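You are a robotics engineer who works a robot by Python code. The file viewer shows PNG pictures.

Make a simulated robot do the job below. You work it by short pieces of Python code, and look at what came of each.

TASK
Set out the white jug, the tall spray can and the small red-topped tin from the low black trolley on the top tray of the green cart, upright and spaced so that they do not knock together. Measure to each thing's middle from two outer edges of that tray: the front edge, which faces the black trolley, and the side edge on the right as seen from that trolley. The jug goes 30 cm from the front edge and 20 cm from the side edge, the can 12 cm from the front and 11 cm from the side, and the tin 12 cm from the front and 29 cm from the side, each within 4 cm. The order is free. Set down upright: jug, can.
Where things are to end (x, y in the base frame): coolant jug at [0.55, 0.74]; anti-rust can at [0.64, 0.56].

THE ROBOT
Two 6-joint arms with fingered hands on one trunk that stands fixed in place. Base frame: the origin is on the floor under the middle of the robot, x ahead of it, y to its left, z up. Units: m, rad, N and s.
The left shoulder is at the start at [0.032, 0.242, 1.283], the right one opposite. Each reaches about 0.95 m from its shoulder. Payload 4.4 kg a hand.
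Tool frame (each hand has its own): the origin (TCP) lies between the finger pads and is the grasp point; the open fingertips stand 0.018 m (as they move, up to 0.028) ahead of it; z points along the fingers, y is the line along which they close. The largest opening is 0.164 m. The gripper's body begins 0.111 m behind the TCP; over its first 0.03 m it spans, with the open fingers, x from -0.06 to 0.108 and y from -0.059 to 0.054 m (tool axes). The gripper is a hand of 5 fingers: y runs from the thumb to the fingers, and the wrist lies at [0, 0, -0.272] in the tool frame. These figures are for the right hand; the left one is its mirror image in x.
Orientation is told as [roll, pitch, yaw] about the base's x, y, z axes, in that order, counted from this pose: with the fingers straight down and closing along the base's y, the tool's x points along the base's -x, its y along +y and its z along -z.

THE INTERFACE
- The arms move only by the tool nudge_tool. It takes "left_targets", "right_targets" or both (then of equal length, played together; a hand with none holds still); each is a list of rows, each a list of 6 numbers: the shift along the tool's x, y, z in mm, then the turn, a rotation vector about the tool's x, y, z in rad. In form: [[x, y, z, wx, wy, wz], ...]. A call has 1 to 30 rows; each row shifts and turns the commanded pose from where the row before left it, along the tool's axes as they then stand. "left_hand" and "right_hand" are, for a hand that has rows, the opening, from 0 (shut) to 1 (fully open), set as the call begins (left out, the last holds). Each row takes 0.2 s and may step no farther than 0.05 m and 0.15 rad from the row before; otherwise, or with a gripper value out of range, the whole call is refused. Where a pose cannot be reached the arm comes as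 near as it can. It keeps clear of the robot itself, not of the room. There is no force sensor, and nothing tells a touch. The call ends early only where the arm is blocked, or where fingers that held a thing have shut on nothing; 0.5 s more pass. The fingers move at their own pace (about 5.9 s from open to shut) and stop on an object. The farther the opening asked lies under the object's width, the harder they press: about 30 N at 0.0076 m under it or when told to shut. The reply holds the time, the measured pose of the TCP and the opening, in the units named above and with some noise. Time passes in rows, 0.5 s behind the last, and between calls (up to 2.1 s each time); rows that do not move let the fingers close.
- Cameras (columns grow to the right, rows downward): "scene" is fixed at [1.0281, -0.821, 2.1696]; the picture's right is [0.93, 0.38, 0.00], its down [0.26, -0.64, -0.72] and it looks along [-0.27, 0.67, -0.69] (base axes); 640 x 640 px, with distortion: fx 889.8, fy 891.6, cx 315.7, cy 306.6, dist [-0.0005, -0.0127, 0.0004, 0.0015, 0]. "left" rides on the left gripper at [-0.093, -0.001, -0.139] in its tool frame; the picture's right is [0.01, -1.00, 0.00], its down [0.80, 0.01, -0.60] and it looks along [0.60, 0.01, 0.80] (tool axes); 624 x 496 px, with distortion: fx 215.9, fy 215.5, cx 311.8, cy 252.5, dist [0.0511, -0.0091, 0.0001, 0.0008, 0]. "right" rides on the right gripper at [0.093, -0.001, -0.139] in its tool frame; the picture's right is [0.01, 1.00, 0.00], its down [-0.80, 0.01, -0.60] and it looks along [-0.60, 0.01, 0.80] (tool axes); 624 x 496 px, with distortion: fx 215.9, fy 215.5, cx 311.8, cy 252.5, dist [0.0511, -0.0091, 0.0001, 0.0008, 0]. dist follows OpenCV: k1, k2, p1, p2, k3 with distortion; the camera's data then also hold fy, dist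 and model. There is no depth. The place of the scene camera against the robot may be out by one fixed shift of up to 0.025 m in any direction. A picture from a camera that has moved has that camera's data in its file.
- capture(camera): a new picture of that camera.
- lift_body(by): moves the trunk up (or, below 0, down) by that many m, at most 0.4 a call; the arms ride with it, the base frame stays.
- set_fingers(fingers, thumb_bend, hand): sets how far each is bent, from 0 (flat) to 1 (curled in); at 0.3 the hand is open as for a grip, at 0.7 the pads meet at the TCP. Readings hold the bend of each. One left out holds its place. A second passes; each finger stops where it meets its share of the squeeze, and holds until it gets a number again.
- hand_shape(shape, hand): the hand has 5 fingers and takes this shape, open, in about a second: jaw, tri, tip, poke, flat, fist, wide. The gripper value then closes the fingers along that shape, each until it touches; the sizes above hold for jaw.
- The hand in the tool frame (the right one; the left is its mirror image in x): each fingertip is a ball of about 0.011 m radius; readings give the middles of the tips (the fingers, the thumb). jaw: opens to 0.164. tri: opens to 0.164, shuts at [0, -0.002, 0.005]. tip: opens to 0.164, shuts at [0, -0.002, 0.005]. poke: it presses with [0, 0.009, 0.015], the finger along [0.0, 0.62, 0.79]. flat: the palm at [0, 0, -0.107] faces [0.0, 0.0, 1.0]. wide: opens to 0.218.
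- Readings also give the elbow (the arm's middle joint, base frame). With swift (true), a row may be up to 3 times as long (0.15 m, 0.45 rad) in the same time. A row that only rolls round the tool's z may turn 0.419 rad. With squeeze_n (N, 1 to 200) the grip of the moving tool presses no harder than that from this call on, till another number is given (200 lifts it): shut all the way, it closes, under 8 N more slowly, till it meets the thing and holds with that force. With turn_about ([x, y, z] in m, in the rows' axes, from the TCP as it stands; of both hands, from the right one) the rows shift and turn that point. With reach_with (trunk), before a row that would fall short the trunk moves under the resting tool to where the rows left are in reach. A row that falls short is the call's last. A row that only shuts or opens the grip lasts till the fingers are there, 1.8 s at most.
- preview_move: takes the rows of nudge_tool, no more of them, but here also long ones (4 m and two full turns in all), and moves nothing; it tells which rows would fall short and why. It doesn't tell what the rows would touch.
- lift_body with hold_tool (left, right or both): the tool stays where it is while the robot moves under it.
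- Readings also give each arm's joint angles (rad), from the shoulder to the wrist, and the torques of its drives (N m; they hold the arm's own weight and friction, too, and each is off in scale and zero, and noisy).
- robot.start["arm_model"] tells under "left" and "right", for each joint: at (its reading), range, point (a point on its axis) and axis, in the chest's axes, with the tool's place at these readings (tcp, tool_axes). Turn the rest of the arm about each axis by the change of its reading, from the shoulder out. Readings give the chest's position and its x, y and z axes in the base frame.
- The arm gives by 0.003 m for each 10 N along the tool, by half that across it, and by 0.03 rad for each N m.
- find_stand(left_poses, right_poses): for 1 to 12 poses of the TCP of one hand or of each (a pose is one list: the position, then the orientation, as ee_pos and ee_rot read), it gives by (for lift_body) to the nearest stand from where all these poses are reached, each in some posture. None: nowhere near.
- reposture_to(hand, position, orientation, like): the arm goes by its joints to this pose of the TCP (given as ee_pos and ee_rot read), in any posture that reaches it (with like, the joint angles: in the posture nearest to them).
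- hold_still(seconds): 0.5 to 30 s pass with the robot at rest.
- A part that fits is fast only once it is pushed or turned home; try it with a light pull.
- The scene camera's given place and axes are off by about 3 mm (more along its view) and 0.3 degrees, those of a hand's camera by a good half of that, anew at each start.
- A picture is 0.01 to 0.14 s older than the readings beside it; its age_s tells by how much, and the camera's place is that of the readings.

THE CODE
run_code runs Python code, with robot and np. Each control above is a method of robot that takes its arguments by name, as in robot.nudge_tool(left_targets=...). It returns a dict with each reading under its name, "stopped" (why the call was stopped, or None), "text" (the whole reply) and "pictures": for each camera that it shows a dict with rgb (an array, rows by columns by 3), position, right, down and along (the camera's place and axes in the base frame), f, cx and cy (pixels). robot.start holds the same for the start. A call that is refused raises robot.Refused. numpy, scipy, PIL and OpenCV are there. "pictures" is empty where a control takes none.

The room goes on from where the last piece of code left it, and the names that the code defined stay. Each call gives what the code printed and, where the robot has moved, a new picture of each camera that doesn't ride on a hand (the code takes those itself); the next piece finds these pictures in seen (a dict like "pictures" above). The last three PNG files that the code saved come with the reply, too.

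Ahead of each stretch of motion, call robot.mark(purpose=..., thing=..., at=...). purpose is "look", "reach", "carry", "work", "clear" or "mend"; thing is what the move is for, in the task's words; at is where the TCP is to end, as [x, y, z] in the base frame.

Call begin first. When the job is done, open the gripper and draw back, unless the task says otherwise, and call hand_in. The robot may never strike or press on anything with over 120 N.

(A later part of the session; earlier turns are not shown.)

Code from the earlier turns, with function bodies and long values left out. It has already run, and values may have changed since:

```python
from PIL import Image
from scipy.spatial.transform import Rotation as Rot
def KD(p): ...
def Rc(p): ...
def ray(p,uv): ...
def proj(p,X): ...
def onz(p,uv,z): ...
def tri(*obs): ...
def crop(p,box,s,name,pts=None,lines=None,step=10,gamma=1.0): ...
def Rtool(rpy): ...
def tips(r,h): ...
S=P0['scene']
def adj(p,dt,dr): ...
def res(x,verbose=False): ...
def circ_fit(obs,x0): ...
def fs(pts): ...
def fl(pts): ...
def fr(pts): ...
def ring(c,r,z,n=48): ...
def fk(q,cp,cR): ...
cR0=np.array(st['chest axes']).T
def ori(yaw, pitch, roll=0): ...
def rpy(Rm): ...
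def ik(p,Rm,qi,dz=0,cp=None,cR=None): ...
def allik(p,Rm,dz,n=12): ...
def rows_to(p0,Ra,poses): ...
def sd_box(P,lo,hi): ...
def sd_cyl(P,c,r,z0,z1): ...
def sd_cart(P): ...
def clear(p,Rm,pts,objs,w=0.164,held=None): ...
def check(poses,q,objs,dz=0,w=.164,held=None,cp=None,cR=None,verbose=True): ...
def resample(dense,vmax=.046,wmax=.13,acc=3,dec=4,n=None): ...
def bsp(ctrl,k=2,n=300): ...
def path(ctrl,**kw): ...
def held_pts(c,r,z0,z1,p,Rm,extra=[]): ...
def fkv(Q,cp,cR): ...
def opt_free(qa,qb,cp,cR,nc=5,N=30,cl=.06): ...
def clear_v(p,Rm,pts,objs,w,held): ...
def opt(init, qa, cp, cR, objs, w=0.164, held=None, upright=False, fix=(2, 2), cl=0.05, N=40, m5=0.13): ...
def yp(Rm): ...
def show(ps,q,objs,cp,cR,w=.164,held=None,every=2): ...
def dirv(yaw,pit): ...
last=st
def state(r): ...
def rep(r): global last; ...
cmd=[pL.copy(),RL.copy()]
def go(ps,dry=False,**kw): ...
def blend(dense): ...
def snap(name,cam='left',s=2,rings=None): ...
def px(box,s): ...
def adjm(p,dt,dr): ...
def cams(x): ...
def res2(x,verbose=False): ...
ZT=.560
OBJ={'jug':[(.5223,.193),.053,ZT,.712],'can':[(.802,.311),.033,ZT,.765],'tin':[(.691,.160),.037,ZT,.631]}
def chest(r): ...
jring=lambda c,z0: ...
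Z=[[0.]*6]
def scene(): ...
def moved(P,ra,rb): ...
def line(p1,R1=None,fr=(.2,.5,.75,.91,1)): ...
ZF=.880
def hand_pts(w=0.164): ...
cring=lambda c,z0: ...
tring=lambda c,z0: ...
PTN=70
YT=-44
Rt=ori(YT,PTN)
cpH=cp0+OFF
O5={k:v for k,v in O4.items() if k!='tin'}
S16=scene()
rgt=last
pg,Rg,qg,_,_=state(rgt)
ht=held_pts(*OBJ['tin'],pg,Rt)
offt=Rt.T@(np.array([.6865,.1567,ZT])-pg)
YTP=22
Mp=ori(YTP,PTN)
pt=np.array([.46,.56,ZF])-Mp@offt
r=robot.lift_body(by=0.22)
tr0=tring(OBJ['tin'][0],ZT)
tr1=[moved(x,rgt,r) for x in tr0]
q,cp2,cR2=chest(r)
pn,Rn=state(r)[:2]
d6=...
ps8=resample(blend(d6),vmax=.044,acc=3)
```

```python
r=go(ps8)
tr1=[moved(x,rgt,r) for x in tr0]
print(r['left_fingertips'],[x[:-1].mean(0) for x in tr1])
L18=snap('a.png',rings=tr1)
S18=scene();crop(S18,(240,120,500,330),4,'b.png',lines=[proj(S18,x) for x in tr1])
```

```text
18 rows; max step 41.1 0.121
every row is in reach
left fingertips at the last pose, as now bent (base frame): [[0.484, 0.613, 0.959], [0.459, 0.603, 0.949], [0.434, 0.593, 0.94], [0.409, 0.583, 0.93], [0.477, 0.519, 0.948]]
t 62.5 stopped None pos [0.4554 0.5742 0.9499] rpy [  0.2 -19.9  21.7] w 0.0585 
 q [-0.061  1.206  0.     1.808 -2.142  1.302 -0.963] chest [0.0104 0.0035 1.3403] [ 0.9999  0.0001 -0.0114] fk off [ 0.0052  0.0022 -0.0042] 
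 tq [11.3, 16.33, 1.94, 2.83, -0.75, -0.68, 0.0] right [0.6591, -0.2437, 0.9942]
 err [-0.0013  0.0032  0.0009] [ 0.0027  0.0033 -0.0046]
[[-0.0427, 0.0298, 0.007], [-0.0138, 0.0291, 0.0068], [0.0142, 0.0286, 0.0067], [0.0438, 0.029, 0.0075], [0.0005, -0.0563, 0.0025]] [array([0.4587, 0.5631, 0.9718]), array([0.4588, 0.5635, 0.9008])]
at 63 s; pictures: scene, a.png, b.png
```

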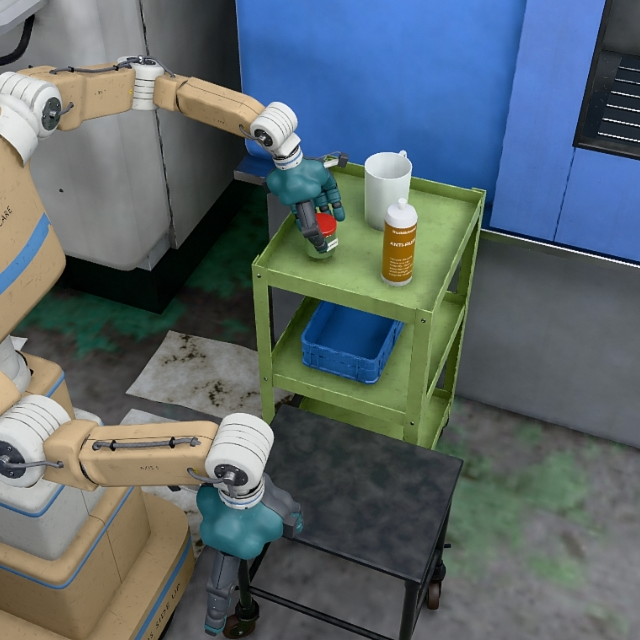

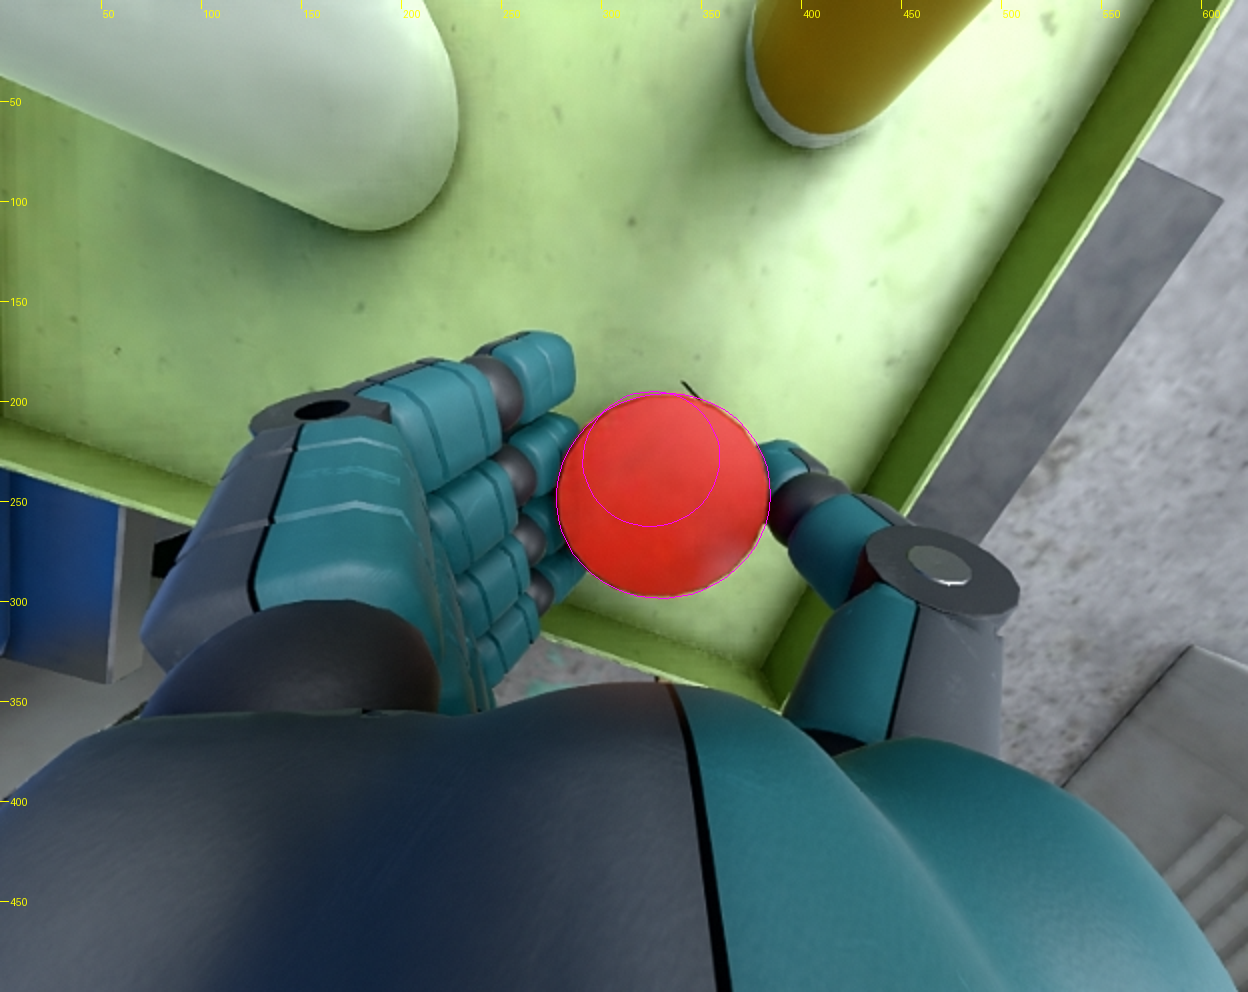

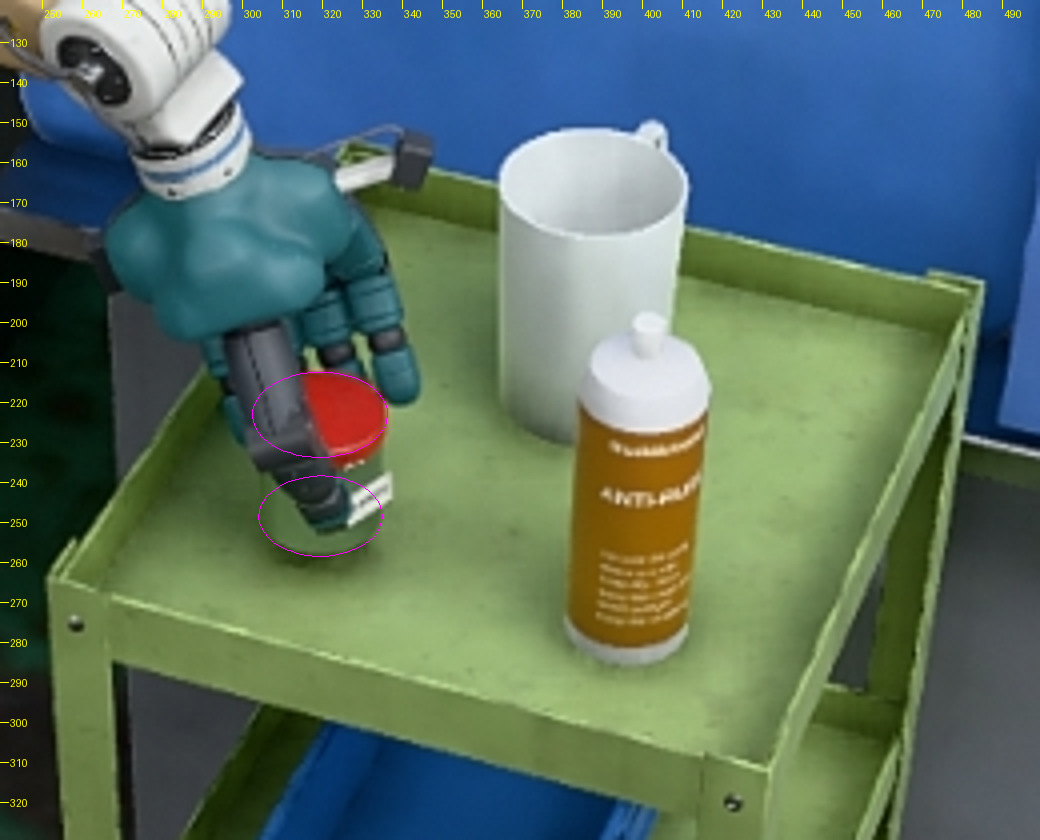

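```python
r=go(line(cmd[0]+[.001,-.002,-.0225]))
tr1=[moved(x,rgt,r) for x in tr0]
print(r['left_fingertips'],[x[:-1].mean(0) for x in tr1])
q,cp2,cR2=chest(r)
p0=cmd[0].copy()
O6=dict(O5,tin=[(.46,.561),.037,ZF,ZF+.071])
ps9=path([[*p0,YTP,PTN],[*(p0+[-.008,-.006,.085]),YTP,PTN],[.42,.44,1.09,YTP,62]],vmax=.04,acc=2,dec=3)
show(ps9,q,O6,cp2,cR2,.115,every=1)
go(ps9,dry=True)
```

```text
5 rows; max step 6.8 0.0
every row is in reach
left fingertips at the last pose, as now bent (base frame): [[0.485, 0.611, 0.937], [0.46, 0.601, 0.927], [0.435, 0.591, 0.917], [0.41, 0.581, 0.907], [0.478, 0.517, 0.926]]
t 63.7 stopped None pos [0.4567 0.5699 0.9301] rpy [  0.3 -19.9  21.7] w 0.0585 
 q [-0.052  1.134  0.     1.791 -2.204  1.312 -0.988] chest [0.0103 0.0033 1.3403] [ 0.9999  0.     -0.0112] fk off [ 0.0041  0.003  -0.0046] 
 tq [10.91, 14.05, 1.97, 3.23, -0.44, -0.43, -0.02] right [0.6589, -0.2439, 0.9942]
 err [-0.001   0.0009  0.0036] [ 0.0048  0.0031 -0.0039]
[[-0.0427, 0.0298, 0.007], [-0.0138, 0.0291, 0.0068], [0.0142, 0.0286, 0.0067], [0.0438, 0.029, 0.0075], [0.0005, -0.0563, 0.0025]] [array([0.46  , 0.5587, 0.952 ]), array([0.4601, 0.5593, 0.881 ])]
0 [0.457 0.568 0.936] (22, 70) [-0.05  1.15  1.8  -2.19  1.32 -0.97] hand-tin 0.013
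1 [0.454 0.563 0.957] (22, 70) [-0.06  1.21  1.85 -2.14  1.32 -0.92] hand-tin 0.018
2 [0.449 0.548 0.989] (22, 69) [-0.08  1.32  1.94 -2.08  1.3  -0.82] hand-tin 0.024
3 [0.443 0.528 1.017] (22, 68) [-0.11  1.44  2.04 -2.03  1.27 -0.71] hand-tin 0.045
4 [0.436 0.503 1.042] (22, 66) [-0.14  1.56  2.14 -2.    1.22 -0.57] hand-tin 0.069
5 [0.429 0.477 1.064] (22, 64) [-0.15  1.67  2.24 -1.99  1.18 -0.43] hand-tin 0.095
6 [0.424 0.457 1.079] (22, 63) [-0.13  1.71  2.32 -2.    1.2  -0.35] hand-tin 0.114
7 [0.421 0.444 1.087] (22, 62) [-0.09  1.7   2.36 -2.01  1.24 -0.31] hand-tin 0.125
8 [0.42 0.44 1.09] (22, 62) [-0.08  1.69  2.37 -2.02  1.26 -0.3 ] hand-cart 0.128
{'hand-cart': (0.02, 0), 'hand-jug': (0.049, 0), 'hand-tin': (0.013, 0)} max dq 0.14
9 rows; max step 35.5 0.03
every row is in reach
left fingertips at the last pose, as now bent (base frame): [[0.446, 0.481, 1.106], [0.422, 0.472, 1.092], [0.399, 0.463, 1.079], [0.375, 0.453, 1.066], [0.441, 0.388, 1.089]]
at 64 s; pictures: scene
```

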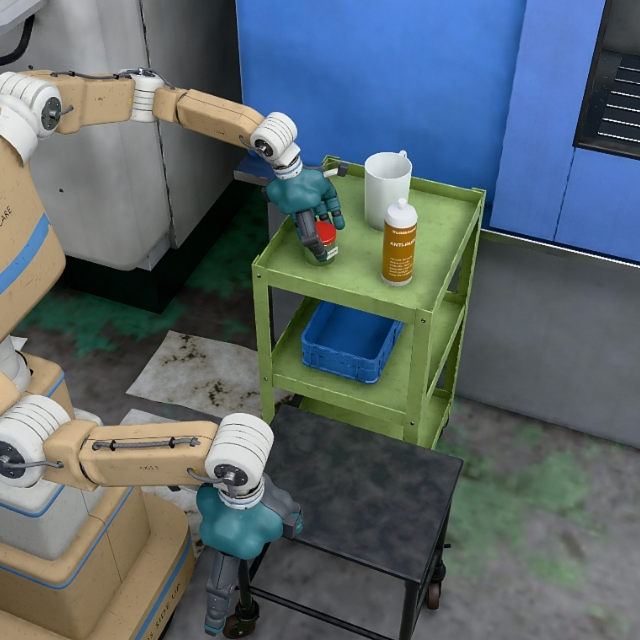

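```python
ps9=path([[*p0,YTP,PTN],[*(p0+[-.004,-.008,.095]),YTP,PTN],[.445,.42,1.08,YTP,67]],vmax=.04,acc=2,dec=3)
show(ps9,q,O6,cp2,cR2,.115,every=2)
robot.mark(purpose='clear',thing='small red-topped tin',at=[.445,.42,1.08])
r=robot.nudge_tool(left_targets=Z,left_hand=0.75);rep(r)
assert r['left_grip_width']>.105
r=go(ps9)
allr=jring((.55,.74),ZF)+cring((.64,.56),ZF)+tring((.46,.56),ZF)
L19=snap('a.png',rings=allr)
S19=scene();crop(S19,(240,130,500,340),5,'b.png',lines=[proj(S19,x) for x in allr])
Image.fromarray(np.clip(np.abs(S19['rgb'].astype(int)-S['rgb'].astype(int))*3,0,255).astype(np.uint8)).save('c.png')
for n,uv in dict(FL=(251.8,264.2),FR=(431.8,312.3),BR=(485.3,190.3),BL=(326.7,154.7)).items(): print(n,onz(S19,uv,0.92))
```

```text
0 [0.457 0.568 0.936] (22, 70) [-0.04  1.14  1.8  -2.19  1.33 -0.97] hand-tin 0.014
2 [0.454 0.546 0.991] (22, 70) [-0.04  1.29  1.92 -2.09  1.35 -0.84] hand-tin 0.021
4 [0.45  0.494 1.041] (22, 69) [ 0.02  1.35  2.09 -2.05  1.46 -0.67] hand-tin 0.067
6 [0.446 0.439 1.072] (22, 67) [ 0.15  1.24  2.23 -2.1   1.68 -0.56] hand-tin 0.106
8 [0.445 0.42  1.08 ] (22, 67) [ 0.21  1.17  2.27 -2.13  1.79 -0.54] hand-tin 0.119
{'hand-cart': (0.02, 0), 'hand-jug': (0.048, 0), 'hand-tin': (0.014, 0)} max dq 0.11
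t 66.2 stopped None pos [0.4569 0.5692 0.9295] rpy [  0.2 -19.9  21.7] w 0.1234 
 q [-0.054  1.133  0.     1.792 -2.206  1.312 -0.986] chest [0.0101 0.0031 1.3403] [ 0.9999  0.     -0.0111] fk off [ 0.0053  0.0024 -0.0044] 
 tq [10.85, 14.96, 1.83, 2.9, -0.68, -0.41, -0.04] right [0.6589, -0.2438, 0.9942]
9 rows; max step 36.5 0.011
every row is in reach
left fingertips at the last pose, as now bent (base frame): [[0.455, 0.502, 1.093], [0.43, 0.492, 1.082], [0.406, 0.483, 1.071], [0.381, 0.473, 1.06], [0.473, 0.349, 1.078]]
t 68.6 stopped None pos [0.4438 0.4175 1.0813] rpy [ -0.2 -22.6  21.9] w 0.1233 
 q [ 0.195  1.194  0.     2.283 -2.108  1.763 -0.524] chest [0.0098 0.0031 1.3407] [ 0.9999 -0.0001 -0.0113] fk off [ 0.0067  0.0012 -0.0057] 
 tq [12.0, 11.46, 1.94, 0.2, -1.05, -0.11, -0.13] right [0.6588, -0.2437, 0.9941]
 err [-0.0012 -0.0025  0.0013] [-0.0058  0.0046 -0.0035]
FL [0.3523 0.4409 0.92  ]
FR [0.7493 0.441  0.92  ]
BR [0.7491 0.8796 0.92  ]
BL [0.3518 0.8795 0.92  ]
at 69 s; pictures: scene, a.png, b.png, c.png
```

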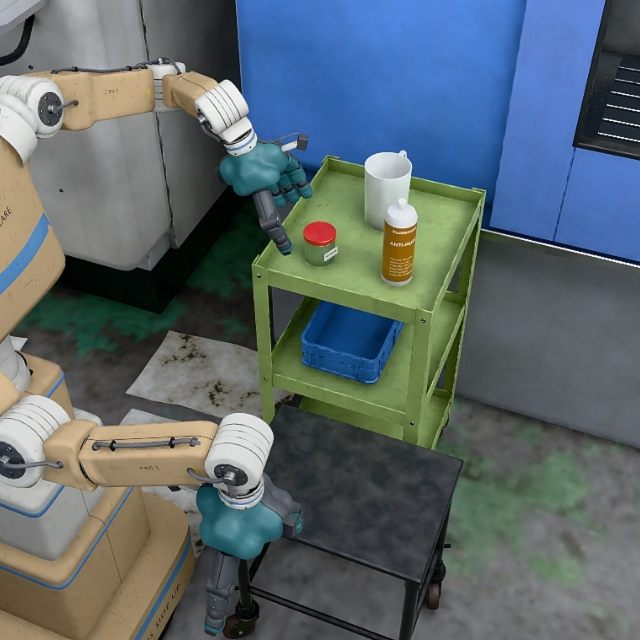

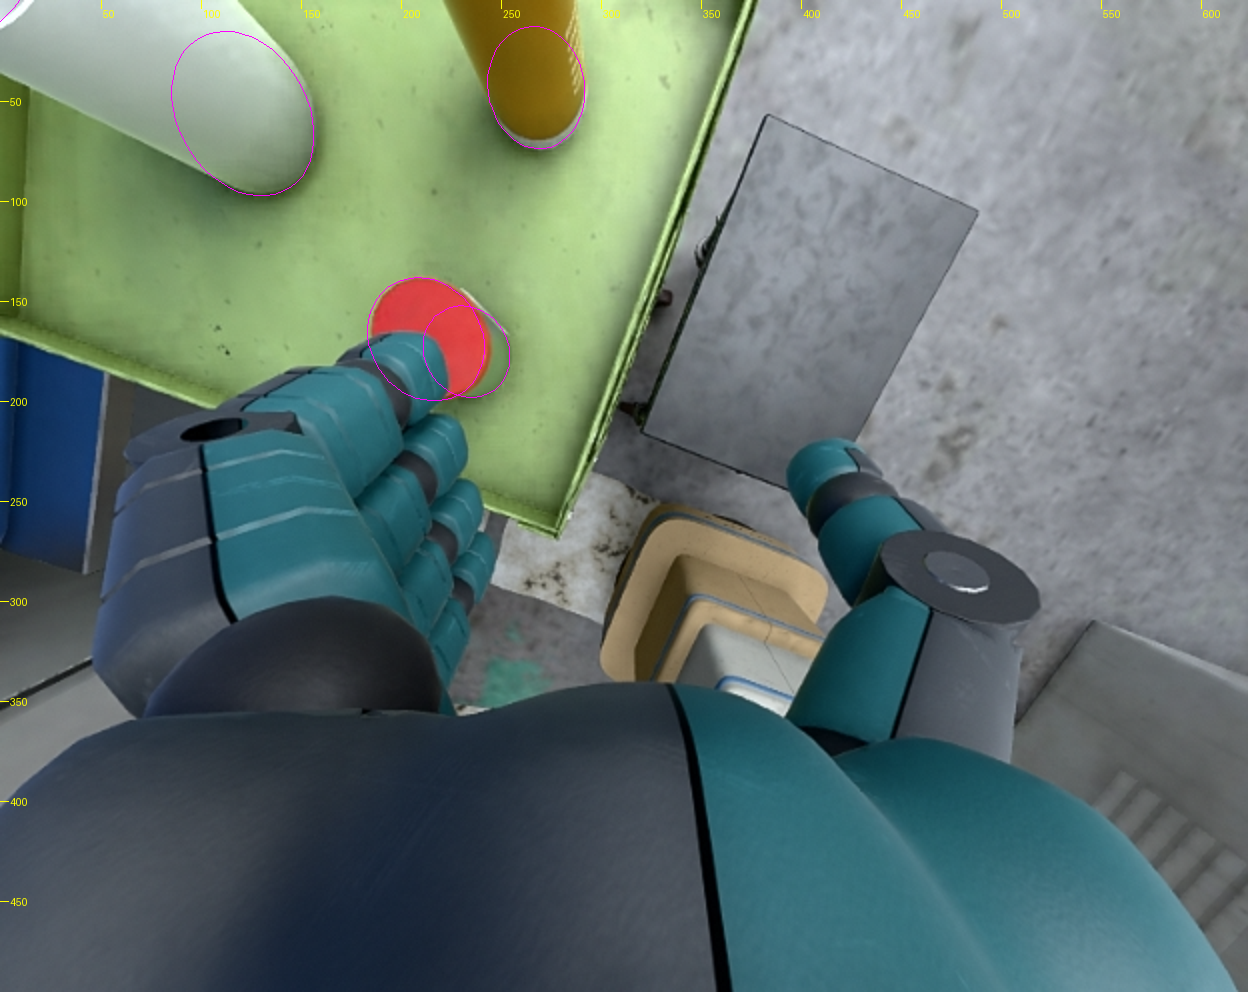

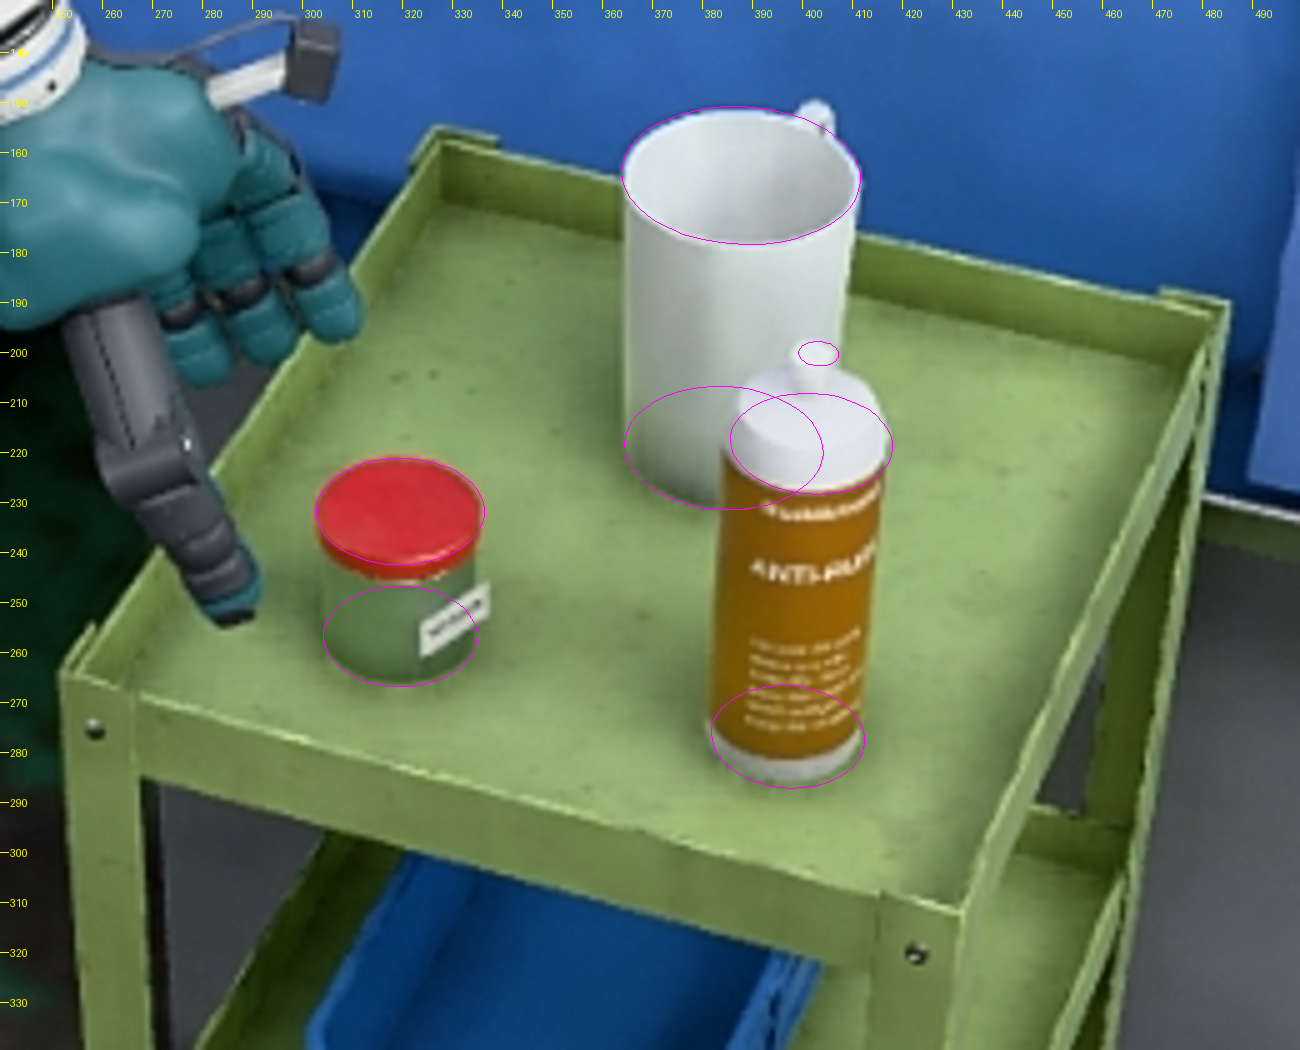

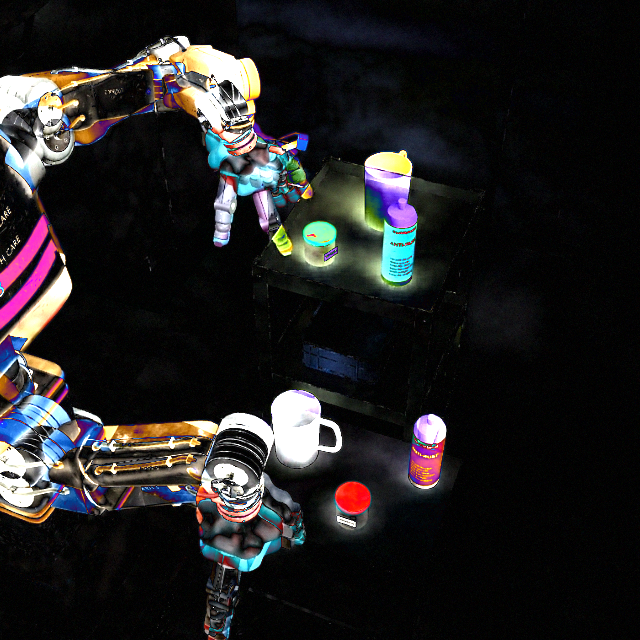

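Request:
hand_in()

```text
Handed in.
```

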